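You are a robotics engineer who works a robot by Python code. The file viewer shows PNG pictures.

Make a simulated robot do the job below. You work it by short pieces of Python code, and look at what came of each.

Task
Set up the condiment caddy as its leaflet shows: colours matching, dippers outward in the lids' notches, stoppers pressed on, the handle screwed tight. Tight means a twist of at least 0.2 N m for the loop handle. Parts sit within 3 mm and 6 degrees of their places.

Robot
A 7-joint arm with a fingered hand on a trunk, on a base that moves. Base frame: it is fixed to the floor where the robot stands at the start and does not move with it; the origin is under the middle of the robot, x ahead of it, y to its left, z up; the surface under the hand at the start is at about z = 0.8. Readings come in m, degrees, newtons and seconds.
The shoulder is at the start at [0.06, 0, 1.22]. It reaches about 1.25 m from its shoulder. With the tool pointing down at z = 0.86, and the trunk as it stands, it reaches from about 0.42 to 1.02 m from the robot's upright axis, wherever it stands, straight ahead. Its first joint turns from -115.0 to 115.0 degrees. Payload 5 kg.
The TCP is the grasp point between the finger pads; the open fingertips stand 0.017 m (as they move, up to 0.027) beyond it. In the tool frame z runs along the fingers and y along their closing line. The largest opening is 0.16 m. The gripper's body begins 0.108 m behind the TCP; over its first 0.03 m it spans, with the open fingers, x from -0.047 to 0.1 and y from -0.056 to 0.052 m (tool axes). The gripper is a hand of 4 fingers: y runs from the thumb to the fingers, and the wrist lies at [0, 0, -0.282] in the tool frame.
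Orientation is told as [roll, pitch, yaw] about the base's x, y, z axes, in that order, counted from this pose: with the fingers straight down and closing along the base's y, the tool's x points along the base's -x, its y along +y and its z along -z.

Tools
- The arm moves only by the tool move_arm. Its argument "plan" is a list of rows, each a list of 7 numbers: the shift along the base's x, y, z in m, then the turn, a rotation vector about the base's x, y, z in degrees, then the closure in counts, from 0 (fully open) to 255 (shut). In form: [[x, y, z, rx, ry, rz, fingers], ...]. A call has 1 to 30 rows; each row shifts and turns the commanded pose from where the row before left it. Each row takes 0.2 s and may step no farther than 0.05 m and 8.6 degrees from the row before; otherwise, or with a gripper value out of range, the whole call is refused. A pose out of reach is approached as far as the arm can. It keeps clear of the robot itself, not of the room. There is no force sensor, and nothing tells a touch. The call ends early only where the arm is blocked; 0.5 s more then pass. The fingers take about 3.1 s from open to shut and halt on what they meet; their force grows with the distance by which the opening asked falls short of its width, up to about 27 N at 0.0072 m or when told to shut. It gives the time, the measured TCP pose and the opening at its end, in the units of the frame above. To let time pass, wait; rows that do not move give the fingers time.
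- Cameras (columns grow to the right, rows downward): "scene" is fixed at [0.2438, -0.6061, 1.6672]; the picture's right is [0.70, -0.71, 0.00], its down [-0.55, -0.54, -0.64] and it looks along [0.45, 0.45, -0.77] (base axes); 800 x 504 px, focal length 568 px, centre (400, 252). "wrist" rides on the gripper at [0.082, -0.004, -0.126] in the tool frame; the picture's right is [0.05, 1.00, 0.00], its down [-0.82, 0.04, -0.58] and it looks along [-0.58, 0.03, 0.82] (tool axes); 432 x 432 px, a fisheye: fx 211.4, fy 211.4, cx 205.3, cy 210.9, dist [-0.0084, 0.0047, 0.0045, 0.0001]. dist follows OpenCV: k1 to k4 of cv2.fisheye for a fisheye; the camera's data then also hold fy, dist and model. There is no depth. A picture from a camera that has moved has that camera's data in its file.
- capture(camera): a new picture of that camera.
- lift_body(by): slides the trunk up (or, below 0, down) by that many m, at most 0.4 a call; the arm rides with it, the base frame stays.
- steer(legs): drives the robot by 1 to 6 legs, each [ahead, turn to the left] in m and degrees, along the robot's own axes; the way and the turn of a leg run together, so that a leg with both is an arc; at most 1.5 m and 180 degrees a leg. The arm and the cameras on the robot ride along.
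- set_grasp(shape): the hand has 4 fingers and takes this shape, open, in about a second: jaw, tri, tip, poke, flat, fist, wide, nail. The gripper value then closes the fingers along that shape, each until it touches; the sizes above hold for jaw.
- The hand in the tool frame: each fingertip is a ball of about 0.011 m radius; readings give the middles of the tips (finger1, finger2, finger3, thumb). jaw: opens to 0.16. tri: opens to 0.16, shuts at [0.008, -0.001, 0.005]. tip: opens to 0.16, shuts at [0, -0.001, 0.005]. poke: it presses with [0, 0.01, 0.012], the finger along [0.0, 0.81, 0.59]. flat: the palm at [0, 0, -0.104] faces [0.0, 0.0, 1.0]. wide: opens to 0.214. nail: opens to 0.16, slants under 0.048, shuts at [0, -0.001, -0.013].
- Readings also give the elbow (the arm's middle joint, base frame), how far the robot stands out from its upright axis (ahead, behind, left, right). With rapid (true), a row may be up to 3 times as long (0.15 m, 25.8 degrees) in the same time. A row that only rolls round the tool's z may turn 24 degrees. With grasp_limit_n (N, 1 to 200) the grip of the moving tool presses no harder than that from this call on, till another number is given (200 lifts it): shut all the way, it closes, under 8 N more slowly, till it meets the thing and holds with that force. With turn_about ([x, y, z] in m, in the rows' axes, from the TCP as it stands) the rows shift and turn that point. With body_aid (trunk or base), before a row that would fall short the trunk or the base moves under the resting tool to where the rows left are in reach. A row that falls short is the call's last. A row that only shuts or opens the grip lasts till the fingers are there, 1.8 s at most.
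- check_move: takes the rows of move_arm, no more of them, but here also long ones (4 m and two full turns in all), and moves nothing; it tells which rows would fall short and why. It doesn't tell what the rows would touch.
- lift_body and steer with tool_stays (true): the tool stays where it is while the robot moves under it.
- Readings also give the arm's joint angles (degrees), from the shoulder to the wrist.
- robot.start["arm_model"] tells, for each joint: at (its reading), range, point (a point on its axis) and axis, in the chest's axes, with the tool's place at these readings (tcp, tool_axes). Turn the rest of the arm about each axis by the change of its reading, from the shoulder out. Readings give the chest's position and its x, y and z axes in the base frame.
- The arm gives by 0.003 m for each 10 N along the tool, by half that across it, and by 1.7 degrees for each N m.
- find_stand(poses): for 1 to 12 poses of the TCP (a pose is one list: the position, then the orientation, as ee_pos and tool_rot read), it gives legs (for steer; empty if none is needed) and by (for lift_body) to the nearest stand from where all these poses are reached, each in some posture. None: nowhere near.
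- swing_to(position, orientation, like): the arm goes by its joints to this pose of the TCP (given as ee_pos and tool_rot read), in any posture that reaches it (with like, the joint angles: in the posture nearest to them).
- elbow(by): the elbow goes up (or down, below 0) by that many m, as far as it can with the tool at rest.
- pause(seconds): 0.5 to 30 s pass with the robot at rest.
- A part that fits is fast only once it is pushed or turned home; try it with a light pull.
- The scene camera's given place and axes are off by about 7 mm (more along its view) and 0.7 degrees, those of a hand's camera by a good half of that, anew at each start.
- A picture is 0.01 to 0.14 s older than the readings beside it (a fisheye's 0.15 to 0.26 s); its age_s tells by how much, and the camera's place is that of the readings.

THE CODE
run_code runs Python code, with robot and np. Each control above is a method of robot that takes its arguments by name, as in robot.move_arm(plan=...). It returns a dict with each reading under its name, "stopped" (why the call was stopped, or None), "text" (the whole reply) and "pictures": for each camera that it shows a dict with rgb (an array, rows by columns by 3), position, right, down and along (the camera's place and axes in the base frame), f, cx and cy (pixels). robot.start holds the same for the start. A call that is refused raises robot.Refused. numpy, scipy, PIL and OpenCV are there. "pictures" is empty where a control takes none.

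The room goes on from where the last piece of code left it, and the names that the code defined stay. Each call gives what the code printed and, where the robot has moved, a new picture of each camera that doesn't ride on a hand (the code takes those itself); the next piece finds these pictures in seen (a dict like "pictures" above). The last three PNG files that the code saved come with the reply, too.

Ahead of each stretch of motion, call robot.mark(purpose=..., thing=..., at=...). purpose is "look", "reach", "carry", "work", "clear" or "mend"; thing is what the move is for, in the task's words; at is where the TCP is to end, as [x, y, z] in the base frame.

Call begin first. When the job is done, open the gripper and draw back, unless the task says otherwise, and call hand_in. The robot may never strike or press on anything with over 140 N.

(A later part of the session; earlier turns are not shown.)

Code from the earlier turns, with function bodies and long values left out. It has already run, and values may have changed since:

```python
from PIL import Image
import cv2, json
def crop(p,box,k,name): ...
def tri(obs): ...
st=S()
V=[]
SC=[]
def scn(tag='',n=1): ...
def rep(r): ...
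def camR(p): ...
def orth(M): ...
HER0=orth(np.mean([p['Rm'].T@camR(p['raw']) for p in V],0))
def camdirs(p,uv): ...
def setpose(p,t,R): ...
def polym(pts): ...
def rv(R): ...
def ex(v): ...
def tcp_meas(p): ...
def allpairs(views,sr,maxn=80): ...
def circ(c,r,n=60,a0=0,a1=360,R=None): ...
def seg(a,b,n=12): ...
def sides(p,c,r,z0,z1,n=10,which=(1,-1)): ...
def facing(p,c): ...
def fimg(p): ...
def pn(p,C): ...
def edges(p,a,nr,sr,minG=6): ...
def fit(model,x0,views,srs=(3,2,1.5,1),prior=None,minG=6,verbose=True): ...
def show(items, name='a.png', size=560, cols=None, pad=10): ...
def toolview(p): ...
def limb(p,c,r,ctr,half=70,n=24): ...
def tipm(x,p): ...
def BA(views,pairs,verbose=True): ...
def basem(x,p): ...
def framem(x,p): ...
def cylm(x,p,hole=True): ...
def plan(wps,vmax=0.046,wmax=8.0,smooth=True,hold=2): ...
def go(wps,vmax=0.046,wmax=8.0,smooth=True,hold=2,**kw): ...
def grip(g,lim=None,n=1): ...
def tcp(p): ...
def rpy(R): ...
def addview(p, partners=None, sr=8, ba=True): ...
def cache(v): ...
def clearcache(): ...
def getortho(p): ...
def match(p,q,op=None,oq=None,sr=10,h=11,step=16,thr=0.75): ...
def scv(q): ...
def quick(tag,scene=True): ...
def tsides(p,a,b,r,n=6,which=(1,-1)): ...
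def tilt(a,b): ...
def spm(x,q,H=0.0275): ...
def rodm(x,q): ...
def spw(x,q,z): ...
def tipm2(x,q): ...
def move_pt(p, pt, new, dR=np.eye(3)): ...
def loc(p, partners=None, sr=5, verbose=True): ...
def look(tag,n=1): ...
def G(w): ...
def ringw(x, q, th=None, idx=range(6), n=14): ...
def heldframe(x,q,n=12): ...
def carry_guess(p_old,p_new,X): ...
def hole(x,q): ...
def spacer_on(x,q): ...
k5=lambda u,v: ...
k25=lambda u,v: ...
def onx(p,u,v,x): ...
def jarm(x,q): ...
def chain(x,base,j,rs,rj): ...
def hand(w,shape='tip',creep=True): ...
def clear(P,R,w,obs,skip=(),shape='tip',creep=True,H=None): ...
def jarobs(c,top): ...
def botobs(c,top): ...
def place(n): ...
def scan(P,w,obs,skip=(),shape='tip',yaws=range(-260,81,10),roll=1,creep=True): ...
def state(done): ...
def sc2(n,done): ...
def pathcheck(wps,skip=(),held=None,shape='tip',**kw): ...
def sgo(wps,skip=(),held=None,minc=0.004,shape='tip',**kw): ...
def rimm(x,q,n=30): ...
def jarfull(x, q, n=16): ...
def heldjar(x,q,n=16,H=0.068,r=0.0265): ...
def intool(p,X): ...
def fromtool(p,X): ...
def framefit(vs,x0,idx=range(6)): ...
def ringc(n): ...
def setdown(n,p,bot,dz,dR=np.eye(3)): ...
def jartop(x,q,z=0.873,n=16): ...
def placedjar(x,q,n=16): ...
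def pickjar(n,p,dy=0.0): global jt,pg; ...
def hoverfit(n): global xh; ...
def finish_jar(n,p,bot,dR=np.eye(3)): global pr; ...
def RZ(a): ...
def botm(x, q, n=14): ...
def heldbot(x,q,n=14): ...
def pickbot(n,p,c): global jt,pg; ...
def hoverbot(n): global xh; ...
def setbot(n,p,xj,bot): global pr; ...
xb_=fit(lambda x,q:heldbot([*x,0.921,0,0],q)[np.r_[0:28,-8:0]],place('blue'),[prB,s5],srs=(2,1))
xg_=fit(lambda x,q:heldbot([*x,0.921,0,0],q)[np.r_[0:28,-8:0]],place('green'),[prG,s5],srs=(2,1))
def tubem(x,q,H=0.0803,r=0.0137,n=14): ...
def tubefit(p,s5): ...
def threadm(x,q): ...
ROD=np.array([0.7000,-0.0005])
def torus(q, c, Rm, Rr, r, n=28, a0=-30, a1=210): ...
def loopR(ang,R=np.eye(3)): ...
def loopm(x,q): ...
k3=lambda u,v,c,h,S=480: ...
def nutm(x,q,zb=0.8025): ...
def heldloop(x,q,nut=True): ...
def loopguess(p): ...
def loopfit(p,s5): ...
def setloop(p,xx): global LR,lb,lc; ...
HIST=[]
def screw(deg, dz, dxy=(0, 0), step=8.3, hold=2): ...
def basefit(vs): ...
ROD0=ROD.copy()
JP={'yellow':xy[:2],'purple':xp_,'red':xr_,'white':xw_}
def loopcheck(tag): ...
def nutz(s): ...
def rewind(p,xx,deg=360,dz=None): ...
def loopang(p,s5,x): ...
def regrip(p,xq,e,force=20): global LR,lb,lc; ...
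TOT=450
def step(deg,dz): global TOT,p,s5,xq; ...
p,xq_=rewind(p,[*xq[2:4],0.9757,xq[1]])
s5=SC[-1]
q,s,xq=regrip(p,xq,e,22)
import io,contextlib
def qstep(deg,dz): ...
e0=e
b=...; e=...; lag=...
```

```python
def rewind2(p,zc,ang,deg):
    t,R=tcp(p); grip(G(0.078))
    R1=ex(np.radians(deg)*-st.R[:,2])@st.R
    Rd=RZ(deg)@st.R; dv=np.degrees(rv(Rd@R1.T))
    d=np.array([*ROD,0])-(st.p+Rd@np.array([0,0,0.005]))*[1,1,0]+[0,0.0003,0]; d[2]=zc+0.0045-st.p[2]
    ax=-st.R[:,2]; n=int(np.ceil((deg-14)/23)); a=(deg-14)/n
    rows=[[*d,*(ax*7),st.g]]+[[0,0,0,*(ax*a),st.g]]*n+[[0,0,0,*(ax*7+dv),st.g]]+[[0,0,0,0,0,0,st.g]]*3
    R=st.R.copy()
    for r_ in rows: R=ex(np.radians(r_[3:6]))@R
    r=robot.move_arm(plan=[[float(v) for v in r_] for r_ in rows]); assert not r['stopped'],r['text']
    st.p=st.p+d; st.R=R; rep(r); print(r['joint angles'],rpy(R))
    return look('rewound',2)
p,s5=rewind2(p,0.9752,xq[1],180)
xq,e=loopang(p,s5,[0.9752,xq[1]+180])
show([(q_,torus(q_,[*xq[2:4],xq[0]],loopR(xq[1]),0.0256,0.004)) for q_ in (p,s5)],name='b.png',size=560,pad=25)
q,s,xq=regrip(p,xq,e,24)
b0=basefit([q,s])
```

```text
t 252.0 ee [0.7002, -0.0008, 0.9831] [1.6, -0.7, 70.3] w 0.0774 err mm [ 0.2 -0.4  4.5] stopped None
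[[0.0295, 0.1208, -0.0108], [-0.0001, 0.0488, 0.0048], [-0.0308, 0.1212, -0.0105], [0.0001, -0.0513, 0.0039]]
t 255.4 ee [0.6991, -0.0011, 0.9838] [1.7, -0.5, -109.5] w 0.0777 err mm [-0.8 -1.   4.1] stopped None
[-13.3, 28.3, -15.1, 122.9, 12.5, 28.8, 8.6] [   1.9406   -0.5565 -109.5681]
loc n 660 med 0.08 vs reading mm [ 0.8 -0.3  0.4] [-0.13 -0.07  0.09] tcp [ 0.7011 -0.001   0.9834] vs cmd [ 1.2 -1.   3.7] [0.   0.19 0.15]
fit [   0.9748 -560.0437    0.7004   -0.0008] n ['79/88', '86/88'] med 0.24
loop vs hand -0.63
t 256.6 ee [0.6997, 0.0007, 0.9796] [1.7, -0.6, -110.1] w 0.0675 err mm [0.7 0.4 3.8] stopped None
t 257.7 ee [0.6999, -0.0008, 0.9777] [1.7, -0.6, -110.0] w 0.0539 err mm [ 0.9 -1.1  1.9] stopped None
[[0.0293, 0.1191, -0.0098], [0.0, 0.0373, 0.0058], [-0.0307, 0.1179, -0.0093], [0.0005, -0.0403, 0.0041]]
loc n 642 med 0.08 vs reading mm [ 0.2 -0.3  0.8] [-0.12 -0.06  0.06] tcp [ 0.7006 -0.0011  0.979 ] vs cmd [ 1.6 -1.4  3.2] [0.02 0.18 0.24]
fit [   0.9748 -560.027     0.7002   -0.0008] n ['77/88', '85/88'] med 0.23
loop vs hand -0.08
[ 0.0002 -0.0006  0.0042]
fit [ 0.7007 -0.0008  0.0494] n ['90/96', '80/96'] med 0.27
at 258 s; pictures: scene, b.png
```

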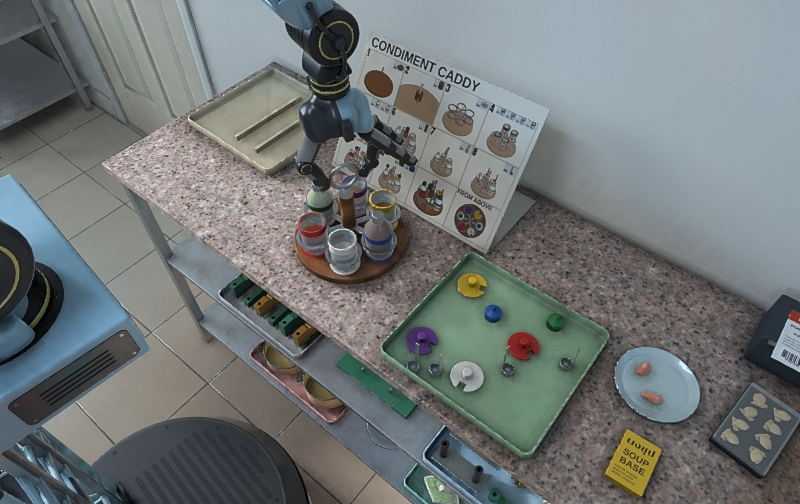

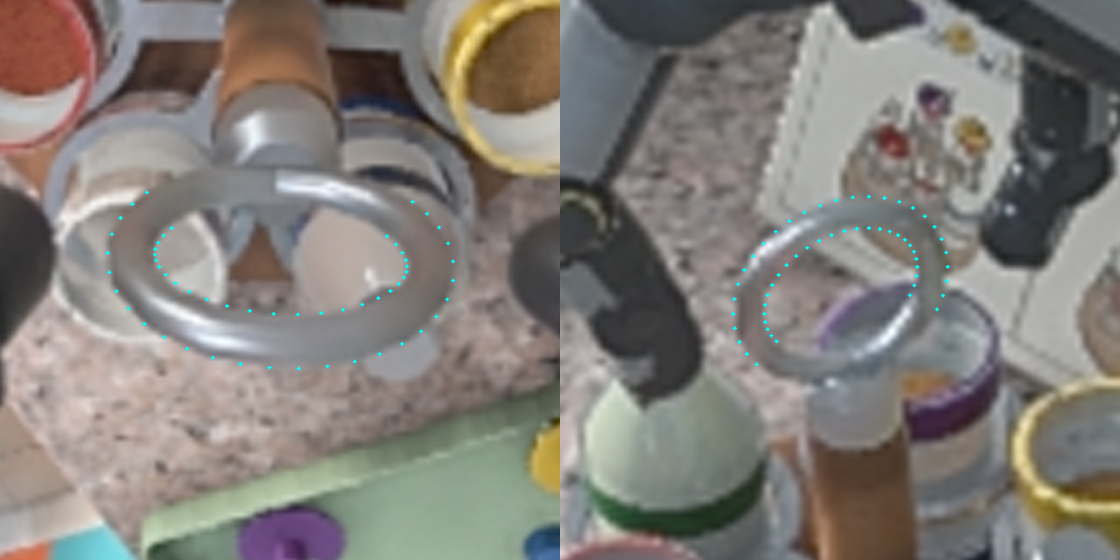

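```python
st.p=st.p+[0.0008,-0.0003,0.0035]   # book-keeping only: the aim as the arm now holds it
e0=-0.1; e,lag,b=0,0,0
while abs(b)<0.8 and e<e0+2.2 and lag<0.6 and st.last['joint angles'][6]<150:
    e,lag,b=qstep(20,-0.00015)
```

```text
== total 1037 nut z 0.92964 loop lag 0.05 wrist lag 0.17 base [ 0.7004 -0.001   0.1293] J7 24.4 |  [ 0.4 -1.7 -1.2] [0.14 0.08 0.17] w 0.0531
== total 1057 nut z 0.9296 loop lag -0.71 wrist lag 0.05 base [ 0.7003 -0.0009  0.0373] J7 40.3 |  [ 0.2 -1.9 -1.5] [0.29 0.18 0.05] w 0.0531
== total 1077 nut z 0.92933 loop lag 0.19 wrist lag 0.07 base [ 0.7004 -0.0012  0.0362] J7 56.3 |  [-0.  -1.7 -1.8] [0.29 0.08 0.07] w 0.0533
== total 1097 nut z 0.93004 loop lag 0.57 wrist lag 0.23 base [ 0.7009 -0.0011  0.1567] J7 72.2 |  [-0.2 -1.6 -1.7] [0.31 0.03 0.23] w 0.0533
== total 1117 nut z 0.93393 loop lag 0.7 wrist lag 0.26 base [ 0.7009 -0.0013  0.3843] J7 87.3 |  [ 0.  -1.3 -1.5] [0.39 0.06 0.26] w 0.0531
== total 1137 nut z 0.9339 loop lag 1.56 wrist lag 0.21 base [ 0.7003 -0.0009  0.1016] J7 103.6 |  [-0.1 -1.3 -1.4] [ 0.38 -0.03  0.21] w 0.0529
== total 1157 nut z 0.92938 loop lag 0.93 wrist lag 0.21 base [ 0.7002 -0.0009  0.0766] J7 119.5 |  [-0.3 -1.  -1.2] [ 0.25 -0.2   0.21] w 0.0528
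== total 1177 nut z 0.93322 loop lag -0.72 wrist lag 0.28 base [ 0.7003 -0.0008  0.1607] J7 136.2 |  [-0.2 -0.9 -1.1] [ 0.13 -0.21  0.28] w 0.0528
== total 1197 nut z 0.92847 loop lag 0.19 wrist lag -0.14 base [ 0.7005 -0.0009  0.0254] J7 152.1 |  [ 0.2 -0.7 -1.1] [ 0.12 -0.29 -0.14] w 0.0528
at 271 s; pictures: scene, a.png
```

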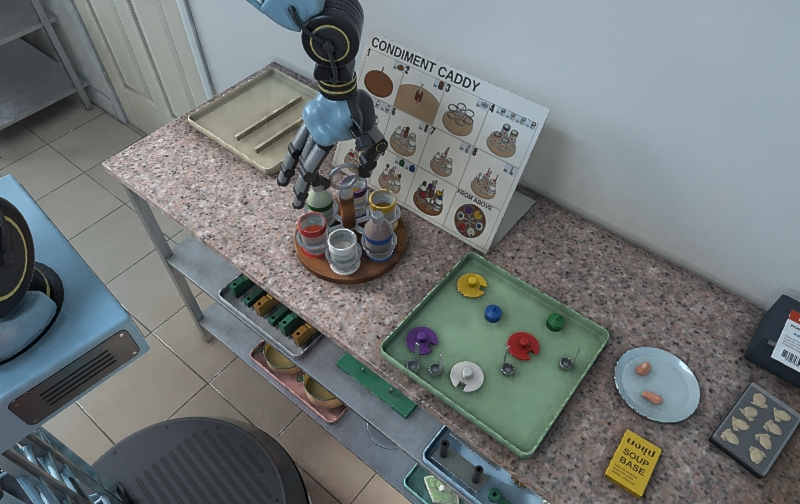

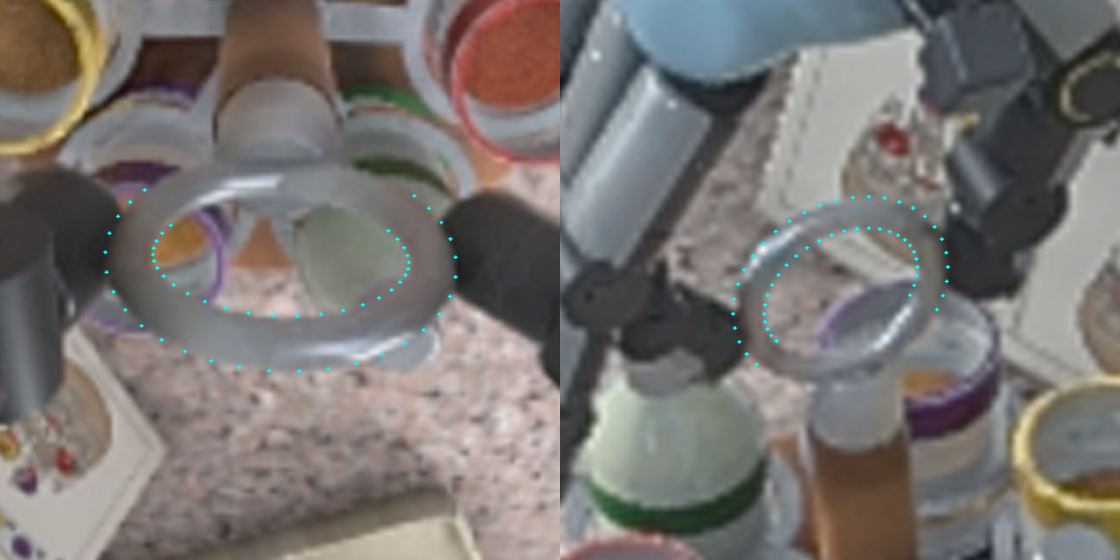

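```python
def getS(tag): return [q for q in SC if q['tag']==tag][-1]
def getV(tag): return [q for q in V if q['tag']==tag][-1]
def toparc(s,ang):
    return fit(lambda x,q:torus(q,[*ROD,x[0]],loopR(ang),0.0256,x[1],a0=45,a1=135,n=24),[0.975,0.004],[s],srs=(2,1.5,1),verbose=False)
for tag in ['turn 120']+[f'turn {k}' for k in (450,540,630,720,753,786,819,852,885,918,951,984,1017,1037,1057,1077,1097,1117,1137,1157,1177,1197)]:
    v=getV(tag); s_=getS(tag); a=rpy(tcp(v)[1])[2]+90
    w_=fit(lambda x,q:torus(q,[*ROD,x[0]],loopR(a),0.0256,x[1],a0=60,a1=120,n=24),[0.975,0.004],[v],srs=(2,1.5,1),verbose=False)
    print(tag,'scene',toparc(s_,a).round(5),'wrist',w_.round(5),'tcp z',tcp(v)[0][2].round(4))
Image.fromarray(np.hstack([cv2.resize(getS(t_)['rgb'][160:202,328:362],None,fx=14,fy=14,interpolation=cv2.INTER_CUBIC) for t_ in ('turn 120','turn 1017','turn 1197')])).save('a.png')
Image.fromarray(np.hstack([cv2.resize(getV(t_)['rgb'][150:225,165:240],None,fx=8,fy=8,interpolation=cv2.INTER_CUBIC) for t_ in ('turn 1017','turn 1197')])).save('b.png')
```

```text
turn 120 scene [0.9778 0.0036] wrist [0.9748 0.0042] tcp z 0.9788
turn 450 scene [0.9761 0.0036] wrist [0.9765 0.0038] tcp z 0.9818
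turn 540 scene [0.9746 0.0031] wrist [0.9741 0.0046] tcp z 0.9817
turn 630 scene [0.976  0.0038] wrist [0.976  0.0038] tcp z 0.9816
turn 720 scene [0.9758 0.0038] wrist [0.976  0.0039] tcp z 0.9807
turn 753 scene [0.9593 0.0032] wrist [0.9759 0.004 ] tcp z 0.9804
turn 786 scene [0.974  0.0038] wrist [0.9755 0.0041] tcp z 0.98
turn 819 scene [0.9749 0.0037] wrist [0.9753 0.0039] tcp z 0.9805
turn 852 scene [0.9749 0.0035] wrist [0.9767 0.0038] tcp z 0.9808
turn 885 scene [0.9736 0.0027] wrist [0.9753 0.0032] tcp z 0.9804
turn 918 scene [0.9774 0.0057] wrist [0.9757 0.004 ] tcp z 0.9804
turn 951 scene [0.9793 0.0058] wrist [0.975  0.0041] tcp z 0.9803
turn 984 scene [0.9744 0.0035] wrist [0.9748 0.0038] tcp z 0.9804
turn 1017 scene [0.9747 0.0037] wrist [0.9746 0.0039] tcp z 0.9806
turn 1037 scene [0.9742 0.0035] wrist [0.976  0.0039] tcp z 0.978
turn 1057 scene [0.9731 0.0027] wrist [0.9758 0.0039] tcp z 0.9776
turn 1077 scene [0.9729 0.0028] wrist [0.9753 0.004 ] tcp z 0.9771
turn 1097 scene [0.9979 0.0002] wrist [0.975 0.004] tcp z 0.9771
turn 1117 scene [0.981  0.0067] wrist [0.9745 0.0041] tcp z 0.9771
turn 1137 scene [0.9748 0.0033] wrist [0.9741 0.0039] tcp z 0.977
turn 1157 scene [0.9767 0.005 ] wrist [0.9743 0.004 ] tcp z 0.9771
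turn 1177 scene [0.9737 0.0038] wrist [0.9738 0.0037] tcp z 0.977
turn 1197 scene [0.9741 0.0038] wrist [0.974 0.004] tcp z 0.9769
at 271 s; pictures: a.png, b.png
```

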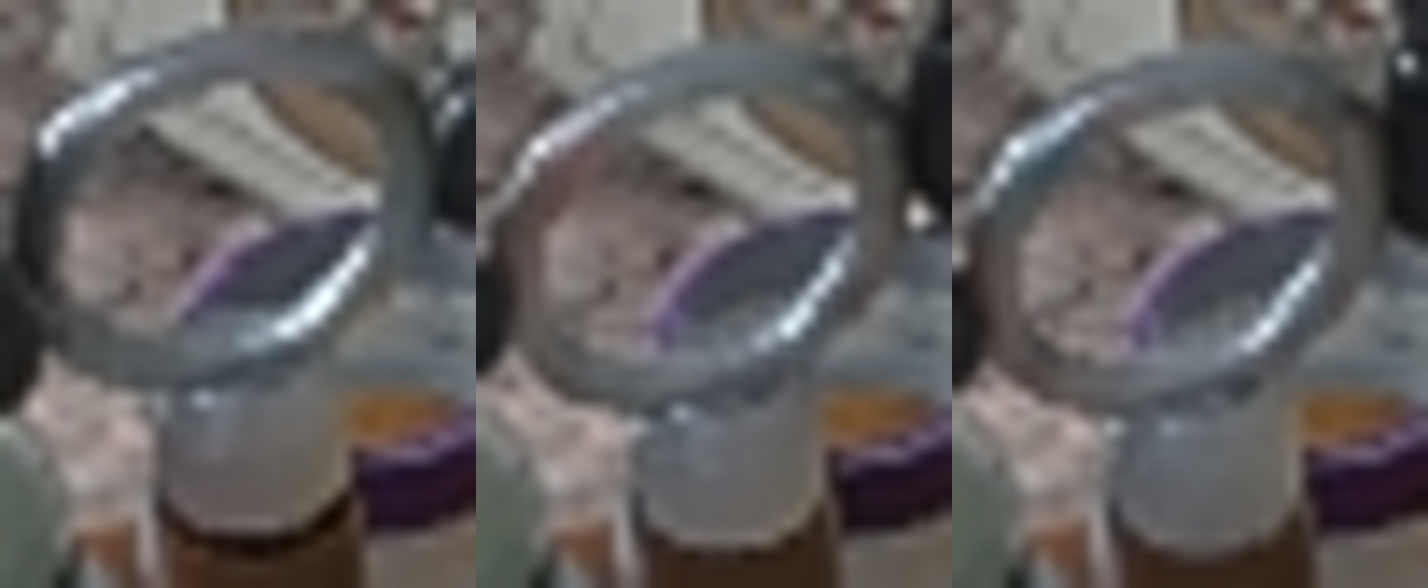

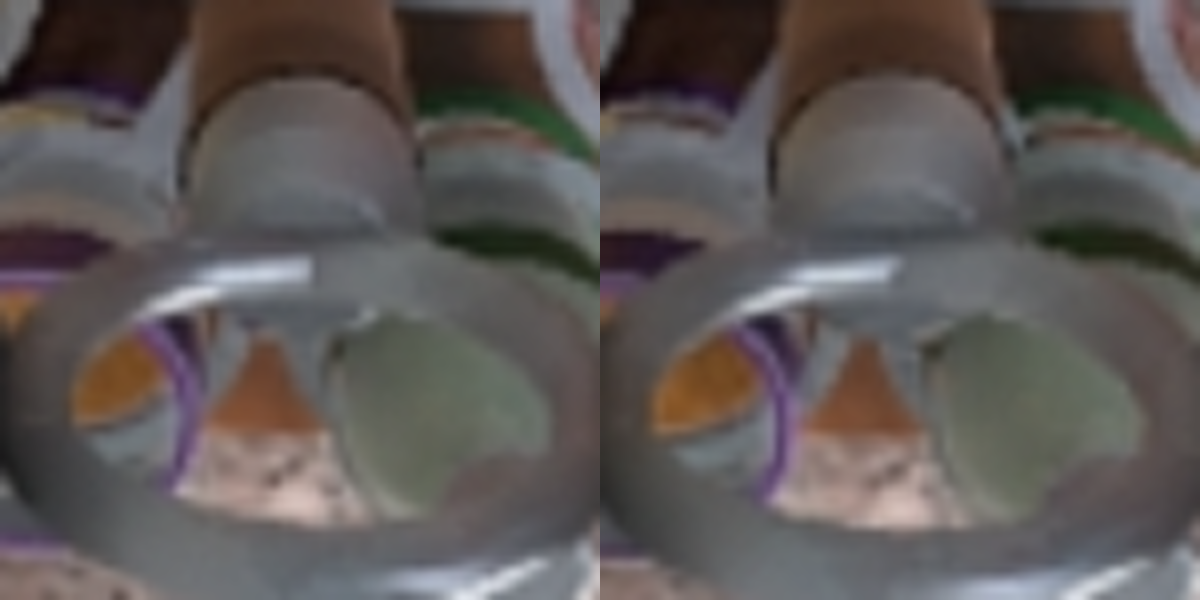

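```python
p,s5=rewind2(p,0.9745,xq[1],360)
xq,e=loopang(p,s5,[0.974,xq[1]+360])
q,s,xq=regrip(p,xq,e,24)
e0=loopang(q,s,xq)[1]; e,lag,b=e0,0,0
while abs(b)<0.8 and e<e0+2.6 and lag<0.6 and st.last['joint angles'][6]<150:
    e,lag,b=qstep(24,-0.0002)
```

```text
t 273.0 ee [0.6998, 0.0017, 0.9777] [1.6, -0.7, 69.7] w 0.0773 err mm [ 0.8  1.1 -0.3] stopped None
[[0.0303, 0.1228, -0.0143], [0.0, 0.0483, 0.0062], [-0.0294, 0.1232, -0.0129], [-0.0001, -0.0514, 0.004]]
t 277.4 ee [0.6996, -0.0002, 0.9797] [2.0, -0.5, 69.6] w 0.0773 err mm [-0.5  0.1  0.7] stopped None
[25.0, 32.2, 29.5, 120.7, -24.8, 34.9, -137.9] [ 1.9406 -0.5565 69.8066]
loc n 938 med 0.11 vs reading mm [-0.4 -0.3  0.1] [0.12 0.09 0.18] tcp [ 0.699  -0.0012  0.9792] vs cmd [-1.2 -0.9  0.2] [ 0.12  0.17 -0.03]
fit [   0.9746 -379.9435    0.6999   -0.001 ] n ['76/88', '85/88'] med 0.22
loop vs hand 0.28
t 278.1 ee [0.7004, -0.0, 0.9798] [2.0, -0.6, 70.0] w 0.0694 err mm [-0.8  0.3  0.7] stopped None
t 279.6 ee [0.6999, -0.0004, 0.9785] [2.1, -0.7, 70.0] w 0.0533 err mm [-1.3 -0.1 -0.6] stopped None
[[0.0298, 0.1138, -0.0052], [-0.0003, 0.0371, 0.0055], [-0.0306, 0.108, -0.0005], [-0.0001, -0.0384, 0.0034]]
loc n 904 med 0.11 vs reading mm [-0.4 -0.5  0.4] [0.03 0.16 0.06] tcp [ 0.6995 -0.0008  0.9786] vs cmd [-1.7 -0.5 -0.5] [0.12 0.21 0.  ]
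fit [   0.9747 -380.2537    0.6997   -0.0012] n ['66/88', '85/88'] med 0.24
loop vs hand -0.34
[ 0.0003 -0.0004  0.0039]
fit [   0.9746 -380.1913    0.6997   -0.0011] n ['67/88', '85/88'] med 0.25
loop vs hand -0.28
== total 1221 nut z 0.92832 loop lag -0.39 wrist lag -0.17 base [ 0.7004 -0.0008  0.0257] J7 -119.5 |  [-0.9 -0.8 -0.5] [ 0.09  0.35 -0.17] w 0.0534
== total 1245 nut z 0.93227 loop lag -1.05 wrist lag 0.05 base [ 0.7006 -0.0009  0.0624] J7 -100.7 |  [-1.1 -0.7 -0.6] [ 0.21 -0.13  0.05] w 0.0534
== total 1269 nut z 0.93385 loop lag -1.07 wrist lag -0.08 base [ 0.7004 -0.0006  0.0142] J7 -81.7 |  [-1.3 -0.1 -0.5] [ 0.02 -0.   -0.08] w 0.0532
== total 1293 nut z 0.93282 loop lag 0.03 wrist lag -0.23 base [ 0.7006 -0.0013  0.4258] J7 -62.0 |  [-1.   0.1 -0.4] [-0.15 -0.23 -0.23] w 0.0532
== total 1317 nut z 0.9331 loop lag -1.39 wrist lag -0.0 base [ 0.7005 -0.0004 -0.0819] J7 -44.3 |  [-0.9  0.3 -0.4] [ 0.05  0.07 -0.  ] w 0.0532
== total 1341 nut z 0.92775 loop lag -1.12 wrist lag 0.13 base [ 0.7006 -0.0006  0.0232] J7 -24.5 |  [-0.8  0.3 -0.2] [-0.1   0.2   0.13] w 0.0532
== total 1365 nut z 0.9277 loop lag -0.38 wrist lag -0.02 base [ 0.7006 -0.0008  0.0449] J7 -4.6 |  [-0.1  0.1 -0. ] [-0.08  0.3  -0.02] w 0.0532
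== total 1389 nut z 0.92761 loop lag -0.07 wrist lag 0.08 base [ 0.7005 -0.001   0.1154] J7 15.2 |  [-0.5 -0.7  0.7] [-0.    0.12  0.08] w 0.0532
== total 1413 nut z 0.93056 loop lag 0.22 wrist lag 0.14 base [ 0.7003 -0.0012  0.0964] J7 34.6 |  [-0.8 -1.4  0.5] [0.14 0.28 0.14] w 0.0535
== total 1437 nut z 0.92742 loop lag 1.01 wrist lag 0.26 base [ 0.7006 -0.0012 -0.0509] J7 53.0 |  [-1.  -1.4  0.5] [0.16 0.26 0.26] w 0.0535
== total 1461 nut z 0.93394 loop lag 2.32 wrist lag 0.28 base [ 0.7008 -0.0014  0.088 ] J7 72.2 |  [-1.1 -1.5  0.2] [0.2  0.12 0.28] w 0.0533
at 296 s; pictures: scene, a.png
```

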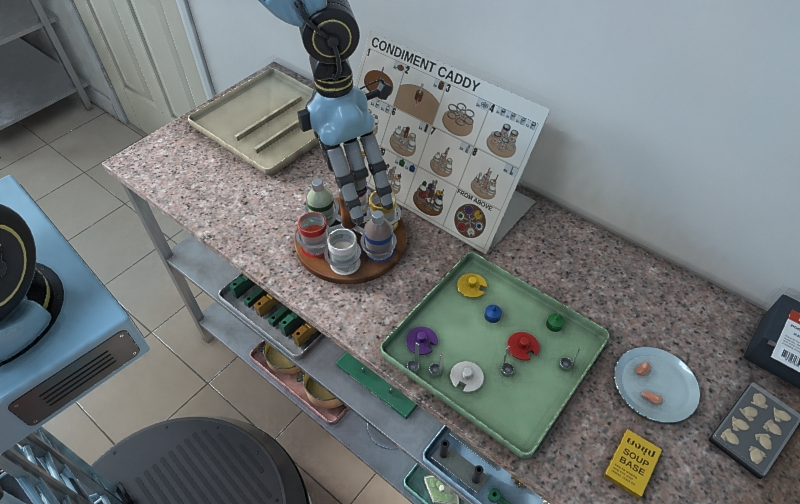

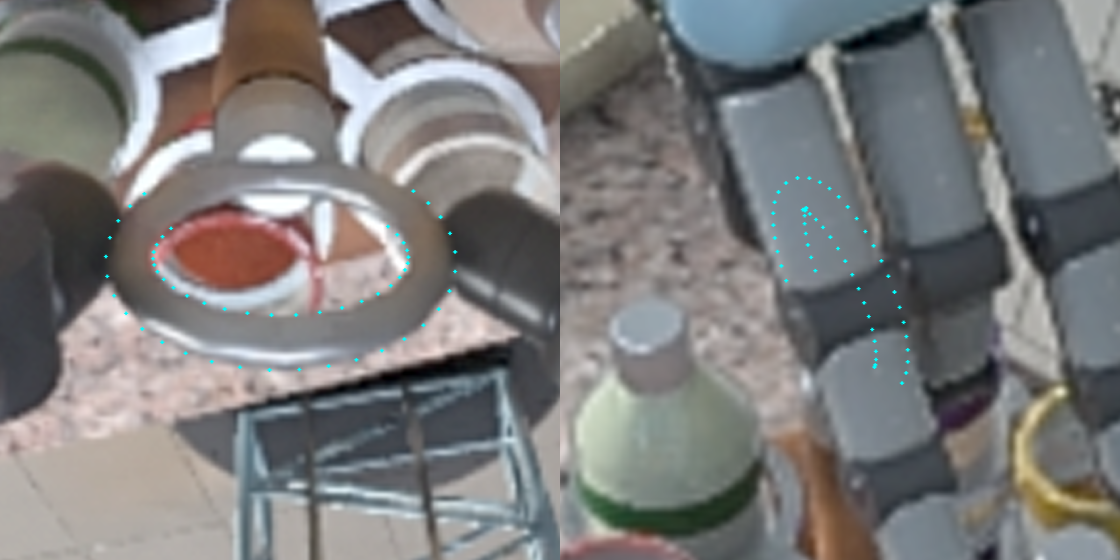

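```python
def lagw(v):
    q=toolview(v)
    m=lambda x,q_:torus(q_,[x[0],x[1],x[2]],np.stack([[np.sin(np.radians(x[3])),np.cos(np.radians(x[3])),0],[0,0,-1],[1,0,0]],1),0.0256,0.004,n=44,a0=-40,a1=220)
    return fit(m,[0,0,0.004,0],[q],srs=(2,1.5,1),prior=[0.001,1,0.001,30],verbose=False)
for k in range(1221,1462,24):
    v=getV(f'turn {k}'); print(k,lagw(v),'tcp z',tcp(v)[0][2].round(4),'read yaw-cmd',np.degrees(rv(v['Rm']@v['cR'].T))[2].round(2))
Image.fromarray(np.hstack([cv2.resize(getV(t_)['rgb'][150:235,145:270],None,fx=6,fy=6,interpolation=cv2.INTER_CUBIC) for t_ in ('turn 1389','turn 1461')])).save('b.png')
```

```text
1221 [ 0.0009  0.0003  0.0026 -0.5771] tcp z 0.9784 read yaw-cmd -0.18
1245 [ 0.0001  0.0002  0.0038 -1.4707] tcp z 0.9781 read yaw-cmd -0.28
1269 [ 0.0007  0.      0.0031 -0.7322] tcp z 0.978 read yaw-cmd -0.08
1293 [ 0.0003 -0.0004  0.0041 -1.2459] tcp z 0.9779 read yaw-cmd -0.19
1317 [ 0.0008 -0.0006  0.0036 -1.0962] tcp z 0.9778 read yaw-cmd -0.19
1341 [ 0.0005 -0.0006  0.004  -0.104 ] tcp z 0.9778 read yaw-cmd -0.09
1365 [ 0.0008 -0.0013  0.0034 -0.1596] tcp z 0.9777 read yaw-cmd -0.09
1389 [-0.0008 -0.0009  0.0049  1.4344] tcp z 0.9783 read yaw-cmd -0.19
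1413 [-0.0001 -0.0014  0.004   0.0023] tcp z 0.9778 read yaw-cmd -0.09
1437 [ 0.0005 -0.0009  0.003   0.9922] tcp z 0.9776 read yaw-cmd 0.31
1461 [-0.0009 -0.0005  0.0055 -0.0496] tcp z 0.9771 read yaw-cmd 0.31
at 296 s; pictures: b.png
```

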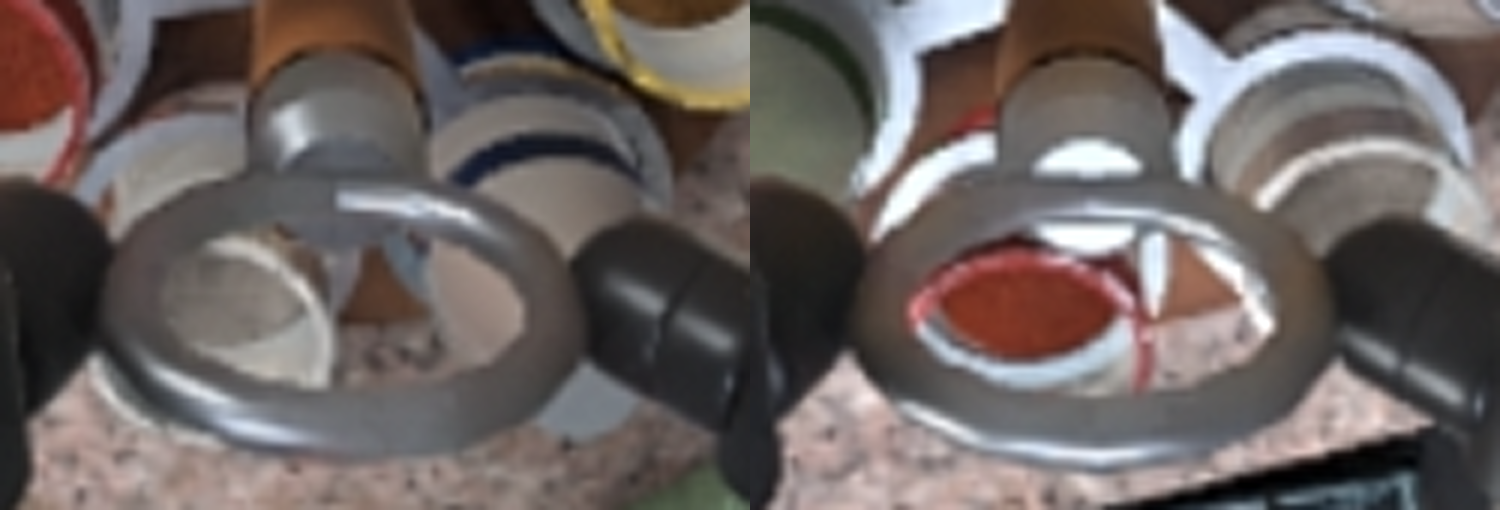

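```python
for k in (540,885,918,951,1057,1077,1097,1117,1137,1157,1177):
    v=getV(f'turn {k}'); print(k,'yaw',rpy(v['cR'])[2].round(0),'read',np.degrees(rv(v['Rm']@v['cR'].T))[2].round(2),'cam',np.degrees(rv(orth(camR(v['raw']))@HER0.T@v['cR'].T))[2].round(2),'vis',np.degrees(rv(tcp(v)[1]@v['cR'].T))[2].round(2))
def lags(v): return [np.degrees(rv(M@v['cR'].T))[2].round(2) for M in (v['Rm'],orth(camR(v['raw']))@HER0.T,tcp(v)[1])]
for k in (1413,1437,1461): print(k,lags(getV(f'turn {k}')))
for i in range(2):
    e,lag,b=qstep(20,-0.0002); print(lags(p),lagw(p))
    if abs(b)>0.8 or lag>0.7: break
```

```text
540 yaw -175.0 read -0.11 cam -0.07 vis -0.18
885 yaw -158.0 read -0.13 cam -0.16 vis -0.11
918 yaw 169.0 read -0.23 cam -0.02 vis 0.08
951 yaw 136.0 read 0.07 cam 0.06 vis 0.22
1057 yaw -150.0 read 0.19 cam 0.13 vis 0.05
1077 yaw -170.0 read 0.19 cam 0.18 vis 0.07
1097 yaw 170.0 read -0.01 cam 0.11 vis 0.23
1117 yaw 150.0 read -0.01 cam 0.18 vis 0.26
1137 yaw 130.0 read -0.21 cam -0.17 vis 0.21
1157 yaw 110.0 read -0.01 cam 0.02 vis 0.21
1177 yaw 90.0 read -0.01 cam -0.06 vis 0.28
1413 [np.float64(-0.09), np.float64(-0.12), np.float64(0.14)]
1437 [np.float64(0.31), np.float64(0.34), np.float64(0.26)]
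1461 [np.float64(0.31), np.float64(0.25), np.float64(0.28)]
== total 1481 nut z 0.92795 loop lag 3.65 wrist lag -0.71 base [ 0.7016 -0.002  -0.0709] J7 88.8 |  [ 2.6 -1.5  1. ] [ 0.07  0.22 -0.71] w 0.0139
[np.float64(-0.79), np.float64(-0.76), np.float64(-0.71)] [0.001  0.0008 0.0033 2.1345]
== total 1501 nut z 0.93286 loop lag 5.01 wrist lag -0.16 base [0.7021 0.0001 1.618 ] J7 104.3 |  [-0.1 -2.4  1.3] [ 0.05  0.02 -0.16] w 0.0059
[np.float64(-0.19), np.float64(-0.16), np.float64(-0.16)] [ 0.0026 -0.0011  0.0003  1.3162]
at 300 s; pictures: scene, a.png
```

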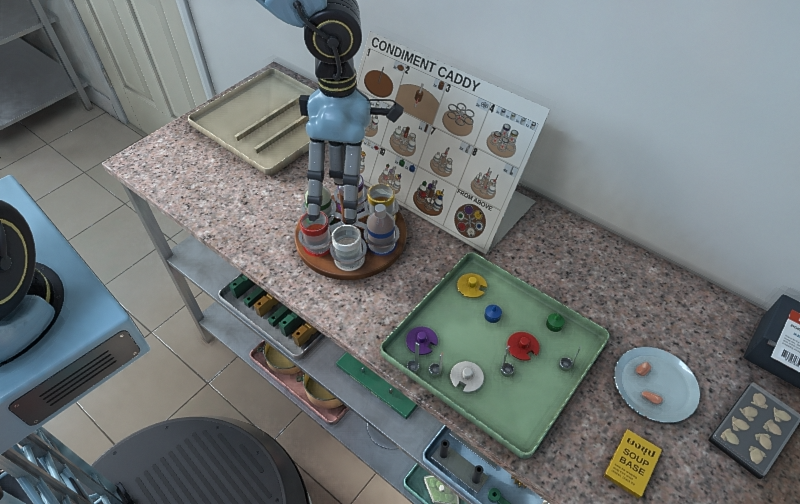

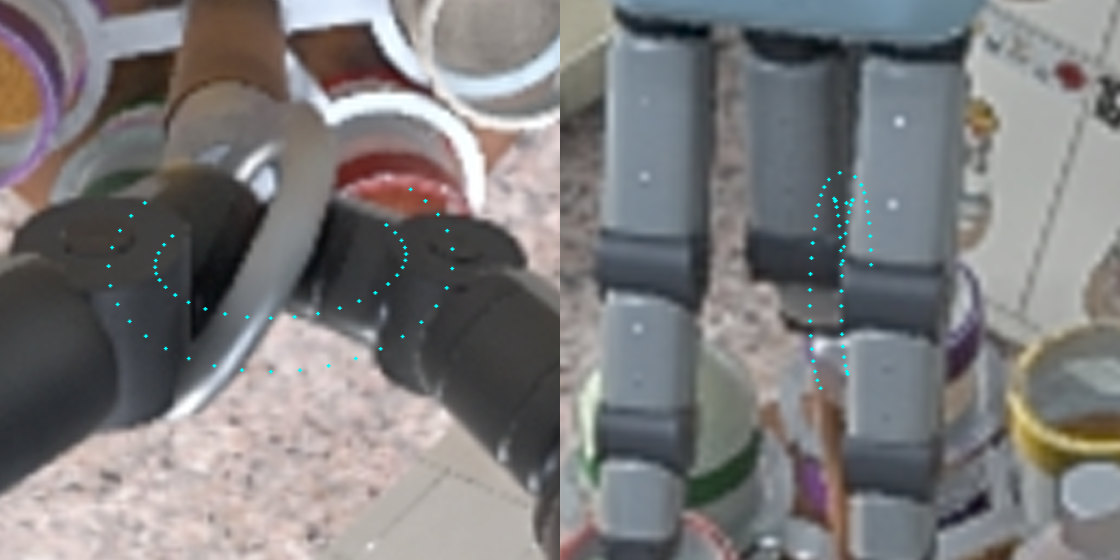

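```python
print(st.last['fingertips'])
pa=getV('turn 1481'); sa=getS('turn 1481'); p0=getV('turn 1461')
Image.fromarray(np.hstack([cv2.resize(v['rgb'][20:280,60:360],None,fx=1.8,fy=1.8,interpolation=cv2.INTER_CUBIC) for v in (p0,pa,p)])).save('a.png')
Image.fromarray(np.hstack([cv2.resize(v['rgb'][150:295,285:420],None,fx=4,fy=4,interpolation=cv2.INTER_CUBIC) for v in (getS('turn 1461'),sa,s5)])).save('b.png')
def baserim(x,q):
    f=facing(q,x[:2]); return circ([x[0],x[1],0.8168],x[2],40,f-70,f+70)
for s_ in (getS('turn 1461'),sa,s5):
    fit(baserim,[*ROD,0.113],[s_],srs=(4,3,2,1),prior=[1,1,0.001])
```

```text
[[0.03, 0.0944, 0.0046], [0.0003, 0.0031, 0.0011], [-0.0302, 0.1049, 0.0016], [0.0, -0.0143, 0.003]]
fit [ 0.7008 -0.0019  0.1141] n ['39/40'] med 0.11
fit [ 0.6986 -0.0054  0.111 ] n ['39/40'] med 0.1
fit [ 0.6983 -0.0056  0.1108] n ['39/40'] med 0.09
at 300 s; pictures: a.png, b.png
```

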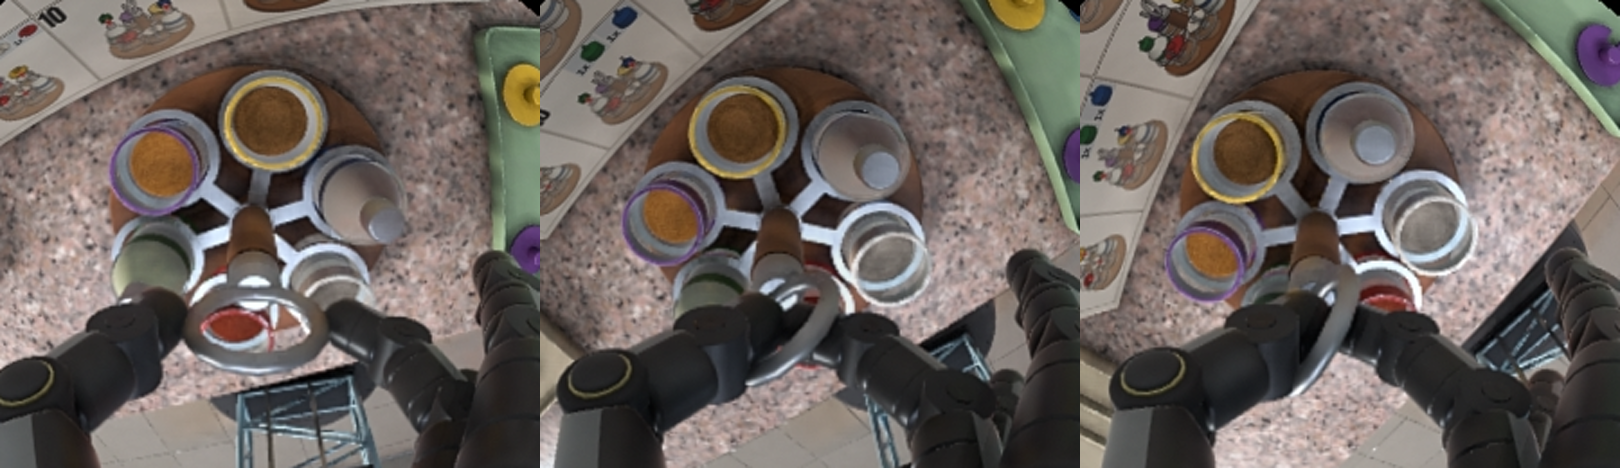

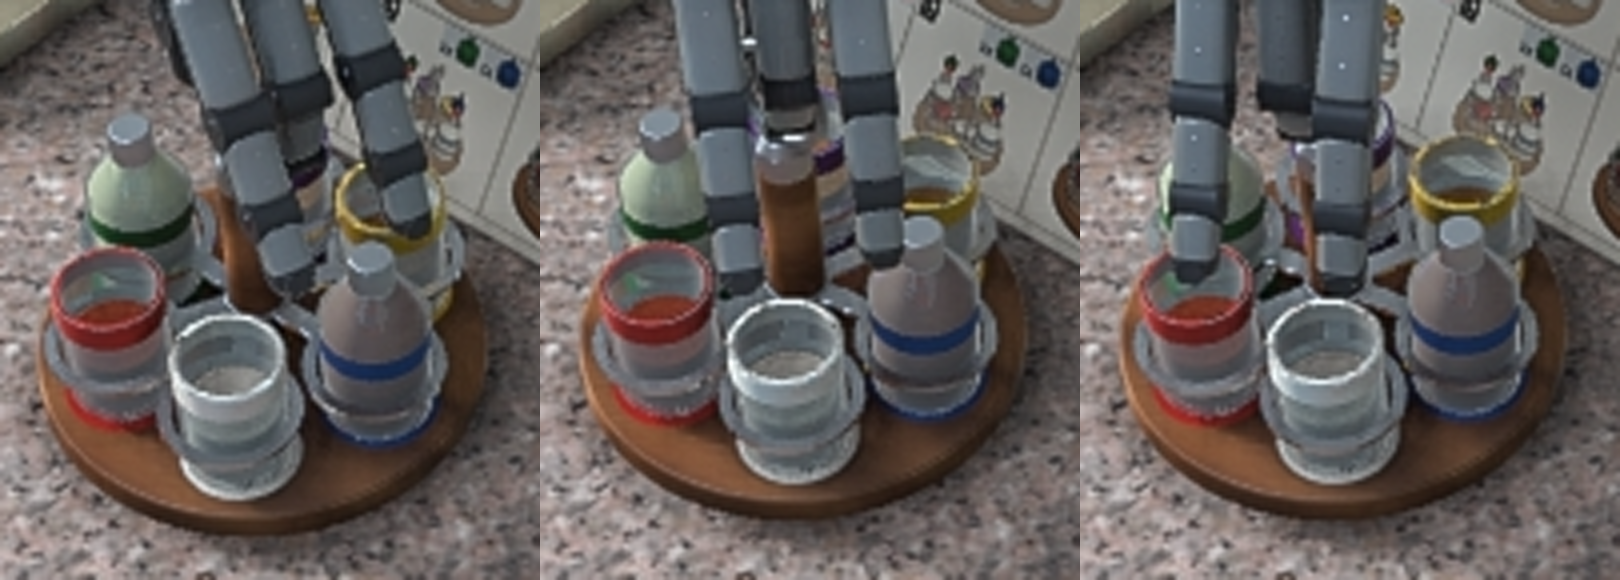

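```python
kS=lambda u,v:(285+(u-1080)/4-.375,150+v/4-.375); kW=lambda u,v:(60+(u-1080)/1.8-.22,20+v/1.8-.22)
obsn={'blue':(kS(1462,233),kW(1375,145)),'white':(kS(1326,330),kW(1430,232)),'yellow':(kS(1464,172),kW(1238,157))}
N={k:tri([(s5,*a),(p,*b)])[0] for k,(a,b) in obsn.items()}; print(N)
JP['blue']=xb_; JP['green']=xg_
A=np.array([JP[k] for k in N]); B=np.array([N[k][:2] for k in N])
def rigid(A,B):
    a=A-A.mean(0); b=B-B.mean(0); th=np.arctan2((a[:,0]*b[:,1]-a[:,1]*b[:,0]).sum(),(a*b).sum()); R=np.array([[np.cos(th),-np.sin(th)],[np.sin(th),np.cos(th)]]); return B.mean(0)+R@(ROD0-A.mean(0)),np.degrees(th)
c_,th_=rigid(A,B); print(c_,th_)
def R2(a): a=np.radians(a); return np.array([[np.cos(a),-np.sin(a)],[np.sin(a),np.cos(a)]])
def cad(x,q):
    L=[placedjar([*(x[:2]+R2(x[2])@(JP[k]-ROD0)),0.8872+x[3]],q) for k in ('yellow','purple','red','white')]
    return np.vstack(L)
xc=fit(cad,[*c_,th_,0],[p,s5],srs=(3,2,1))
xc1=fit(cad,xc,[pa,sa],srs=(3,2,1))
show([(q,np.vstack([cad(xc,q),circ([*xc[:2],0.8168],0.113,60)])) for q in (p,s5)],size=760)
```

```text
{'blue': array([ 0.7263, -0.0647,  0.9192]), 'white': array([ 0.6603, -0.0445,  0.8879]), 'yellow': array([ 0.777 , -0.0132,  0.8869])}
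[0.7093 0.0068] 4.716430143139286
fit [ 0.7082  0.0084  5.3962 -0.0036] n ['99/128', '91/128'] med 0.36
fit [ 0.7072  0.0064  5.5117 -0.0003] n ['109/128', '100/128'] med 0.2
at 300 s; pictures: a.png
```

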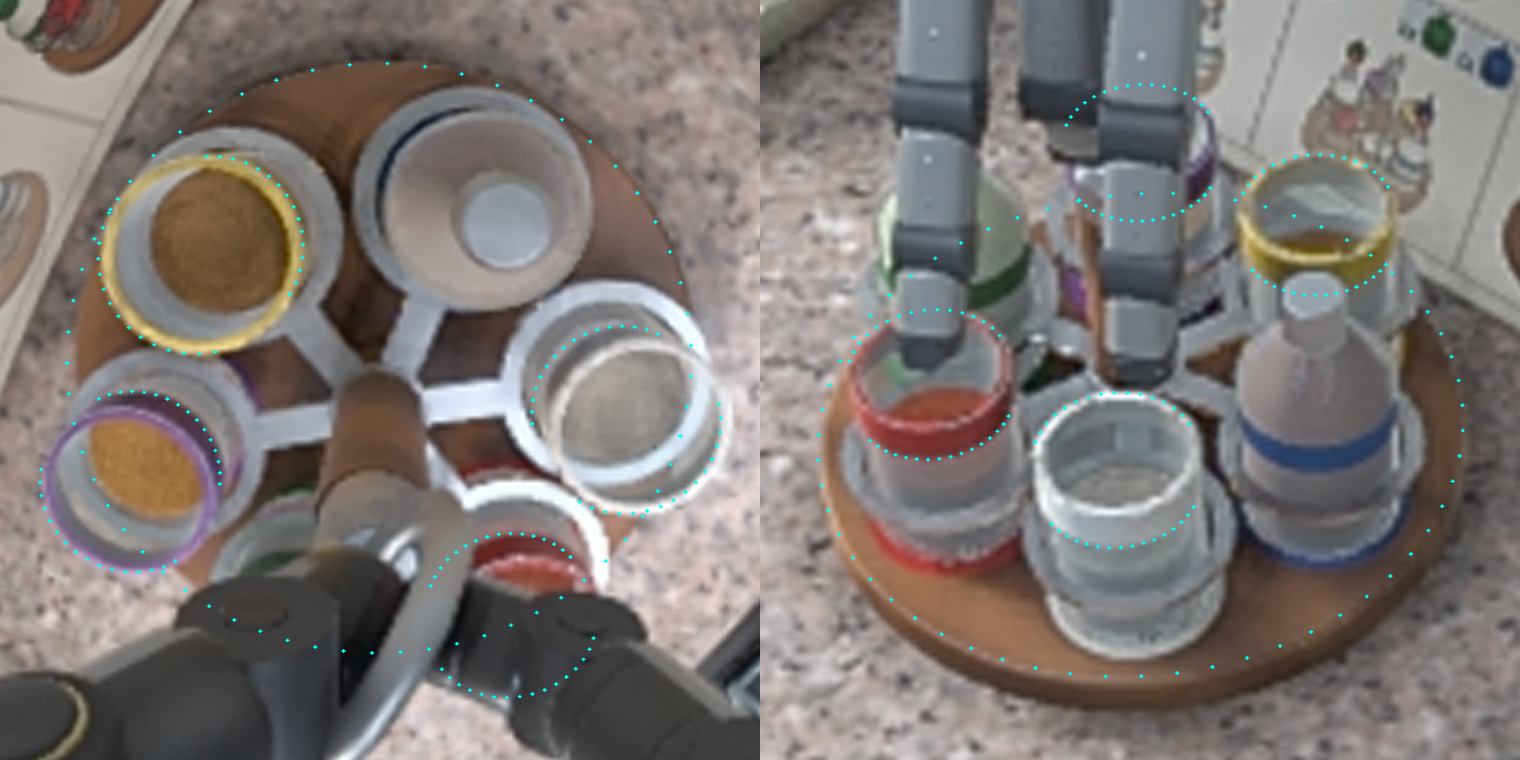

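```python
robot.mark(purpose='mend',thing='loop handle',at=[0.7075,0.0066,0.979])
grip(G(0.082))
p,s5=look('opened after slip',2)
xc=fit(lambda x,q:cad([*x,0],q),[0.7075,0.0066,5.4],[p,s5],srs=(3,2,1))
best=[]
for a in range(60,150,10):
    f=io.StringIO()
    with contextlib.redirect_stdout(f): x=fit(lambda x,q:torus(q,[x[2],x[3],x[0]],loopR(x[1]),0.0256,0.004,n=44,a0=-50,a1=230),[0.9735,a,*xc[:2]],[p],srs=(5,3,2,1),prior=[0.001,30,0.0005,0.0005])
    print(a,f.getvalue().strip())
print(rpy(tcp(p)[1]))
crop(p,(60,20,360,280),4,'a.png')
```

```text
t 300.7 ee [0.6999, -0.001, 0.9781] [1.8, -0.6, 126.0] w 0.0813 err mm [-1.  -0.4  1.6] stopped None
[[0.03, 0.1242, -0.014], [0.0004, 0.0509, 0.0058], [-0.0307, 0.1226, -0.011], [0.0, -0.0528, 0.0043]]
loc n 998 med 0.08 vs reading mm [-0.1 -1.5 -0.3] [-0.02  0.12  0.11] tcp [ 0.7003 -0.0031  0.9777] vs cmd [-0.7 -2.5  1.2] [ 0.06 -0.    0.04]
fit [0.7069 0.0063 5.6889] n ['102/128', '97/128'] med 0.19
60 fit [ 0.9745 62.9718  0.7082  0.0058] n ['35/88'] med 0.32
70 fit [ 0.9735 70.6918  0.7056  0.0053] n ['43/88'] med 0.35
80 fit [ 0.9772 84.6171  0.7105  0.0062] n ['47/88'] med 0.4
90 fit [ 0.9725 94.8827  0.7063  0.0063] n ['67/88'] med 0.25
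100 fit [ 0.9725 94.9609  0.7063  0.0063] n ['67/88'] med 0.23
110 fit [  0.975  112.8894   0.7053   0.0068] n ['39/88'] med 0.35
120 fit [  0.9737 116.4263   0.7066   0.0064] n ['27/88'] med 0.24
130 fit [  0.9732 130.5913   0.7072   0.0081] n ['36/88'] med 0.3
140 fit [  0.9668 139.3322   0.703    0.0103] n ['40/88'] med 0.25
[  1.9017  -0.6076 126.123 ]
at 301 s; pictures: scene, a.png
```

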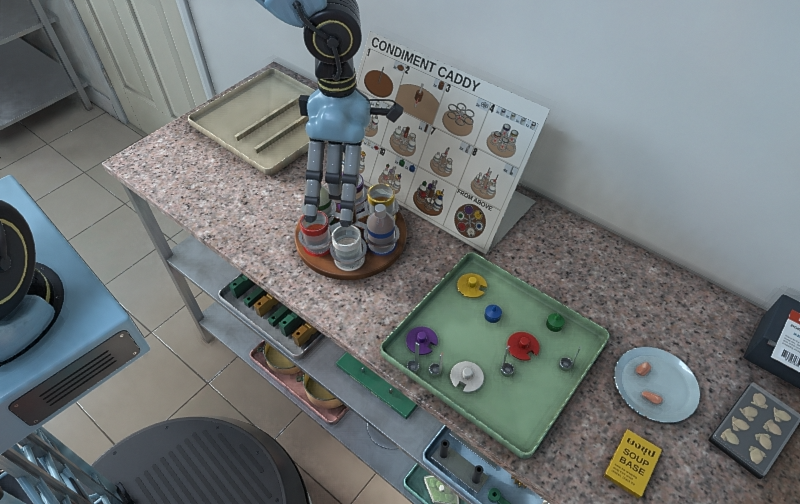

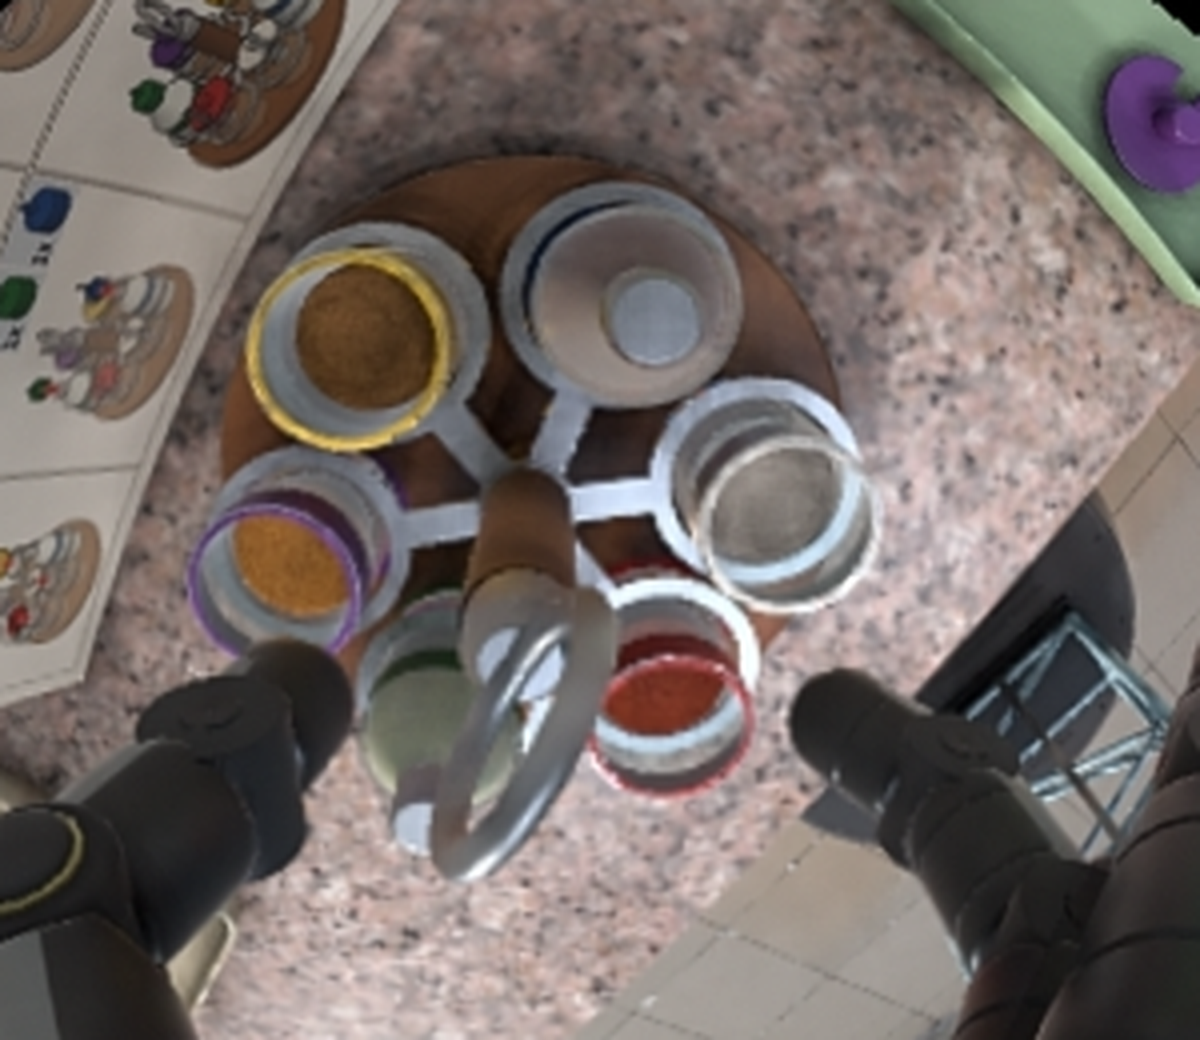

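```python
ROD=np.array([0.7067,0.0063]); t,R=tcp(p)
st.p=st.p+[0,0,0.0015]
d=np.array([*ROD,0.9732])-(t+R@np.array([0,0,0.005])); d[1]-=0.0005
c=st.p+st.R@np.array([0,0,0.005])+d; v5=np.array([0,0,0.005])
Ra=RZ(20)@st.R; Rb=RZ(100)@st.R
go([(c-Ra@v5,Ra,None),(c-Rb@v5,Rb,None)],wmax=8.4,hold=1)
p,s5=look('fork open',2); print('rod in tool',intool(p,[*ROD,0.9732]))
t,R=tcp(p); d=np.array([*ROD,0.9732])-(t+R@v5)
go([(st.p+d,None,G(0.038))],smooth=False,hold=0); grip(G(0.038))
p,s5=look('fork set',2); print('rod in tool',intool(p,[*ROD,0.9732]),lags(p))
def loopabs(p,s5,a):
    return fit(lambda x,q:torus(q,[*ROD,0.9728],loopR(x[0]),0.0256,0.004,n=44,a0=-50,a1=230),[a],[p,s5],srs=(3,2,1))[0]
a=loopabs(p,s5,95)
show([(q_,torus(q_,[*ROD,0.9728],loopR(a),0.0256,0.004)) for q_ in (p,s5)],size=640,pad=30)
```

```text
t 304.1 ee [0.7081, 0.0081, 0.9797] [1.7, -0.6, -134.1] w 0.0814 err mm [ 0.8 -0.4  1.2] stopped None
loc n 965 med 0.08 vs reading mm [-0.7 -0.7 -0.2] [-0.14 -0.07 -0.65] tcp [0.7074 0.0068 0.9784] vs cmd [ 0.2 -1.7 -0. ] [-0.    0.16 -0.87]
rod in tool [-0.0008 -0.0003  0.0052]
t 305.8 ee [0.7073, 0.0085, 0.9785] [1.7, -0.6, -134.2] w 0.0372 err mm [0.8 0.4 0.3] stopped None
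t 306.2 ee [0.7073, 0.0085, 0.9785] [1.7, -0.6, -134.2] w 0.038 err mm [0.8 0.4 0.3] stopped None
[[0.0295, 0.1254, -0.014], [0.0006, 0.0293, 0.0061], [-0.0294, 0.1245, -0.0152], [0.0002, -0.0314, 0.0039]]
loc n 940 med 0.07 vs reading mm [-0.5 -1.  -0.1] [-0.12 -0.07 -0.02] tcp [0.7064 0.0064 0.9782] vs cmd [-0.  -1.7  0. ] [ 0.02  0.12 -0.29]
rod in tool [0.0001 0.0001 0.005 ] [np.float64(-0.29), np.float64(-0.26), np.float64(-0.29)]
fit [96.3196] n ['64/88', '83/88'] med 0.41
at 306 s; pictures: scene, a.png
```

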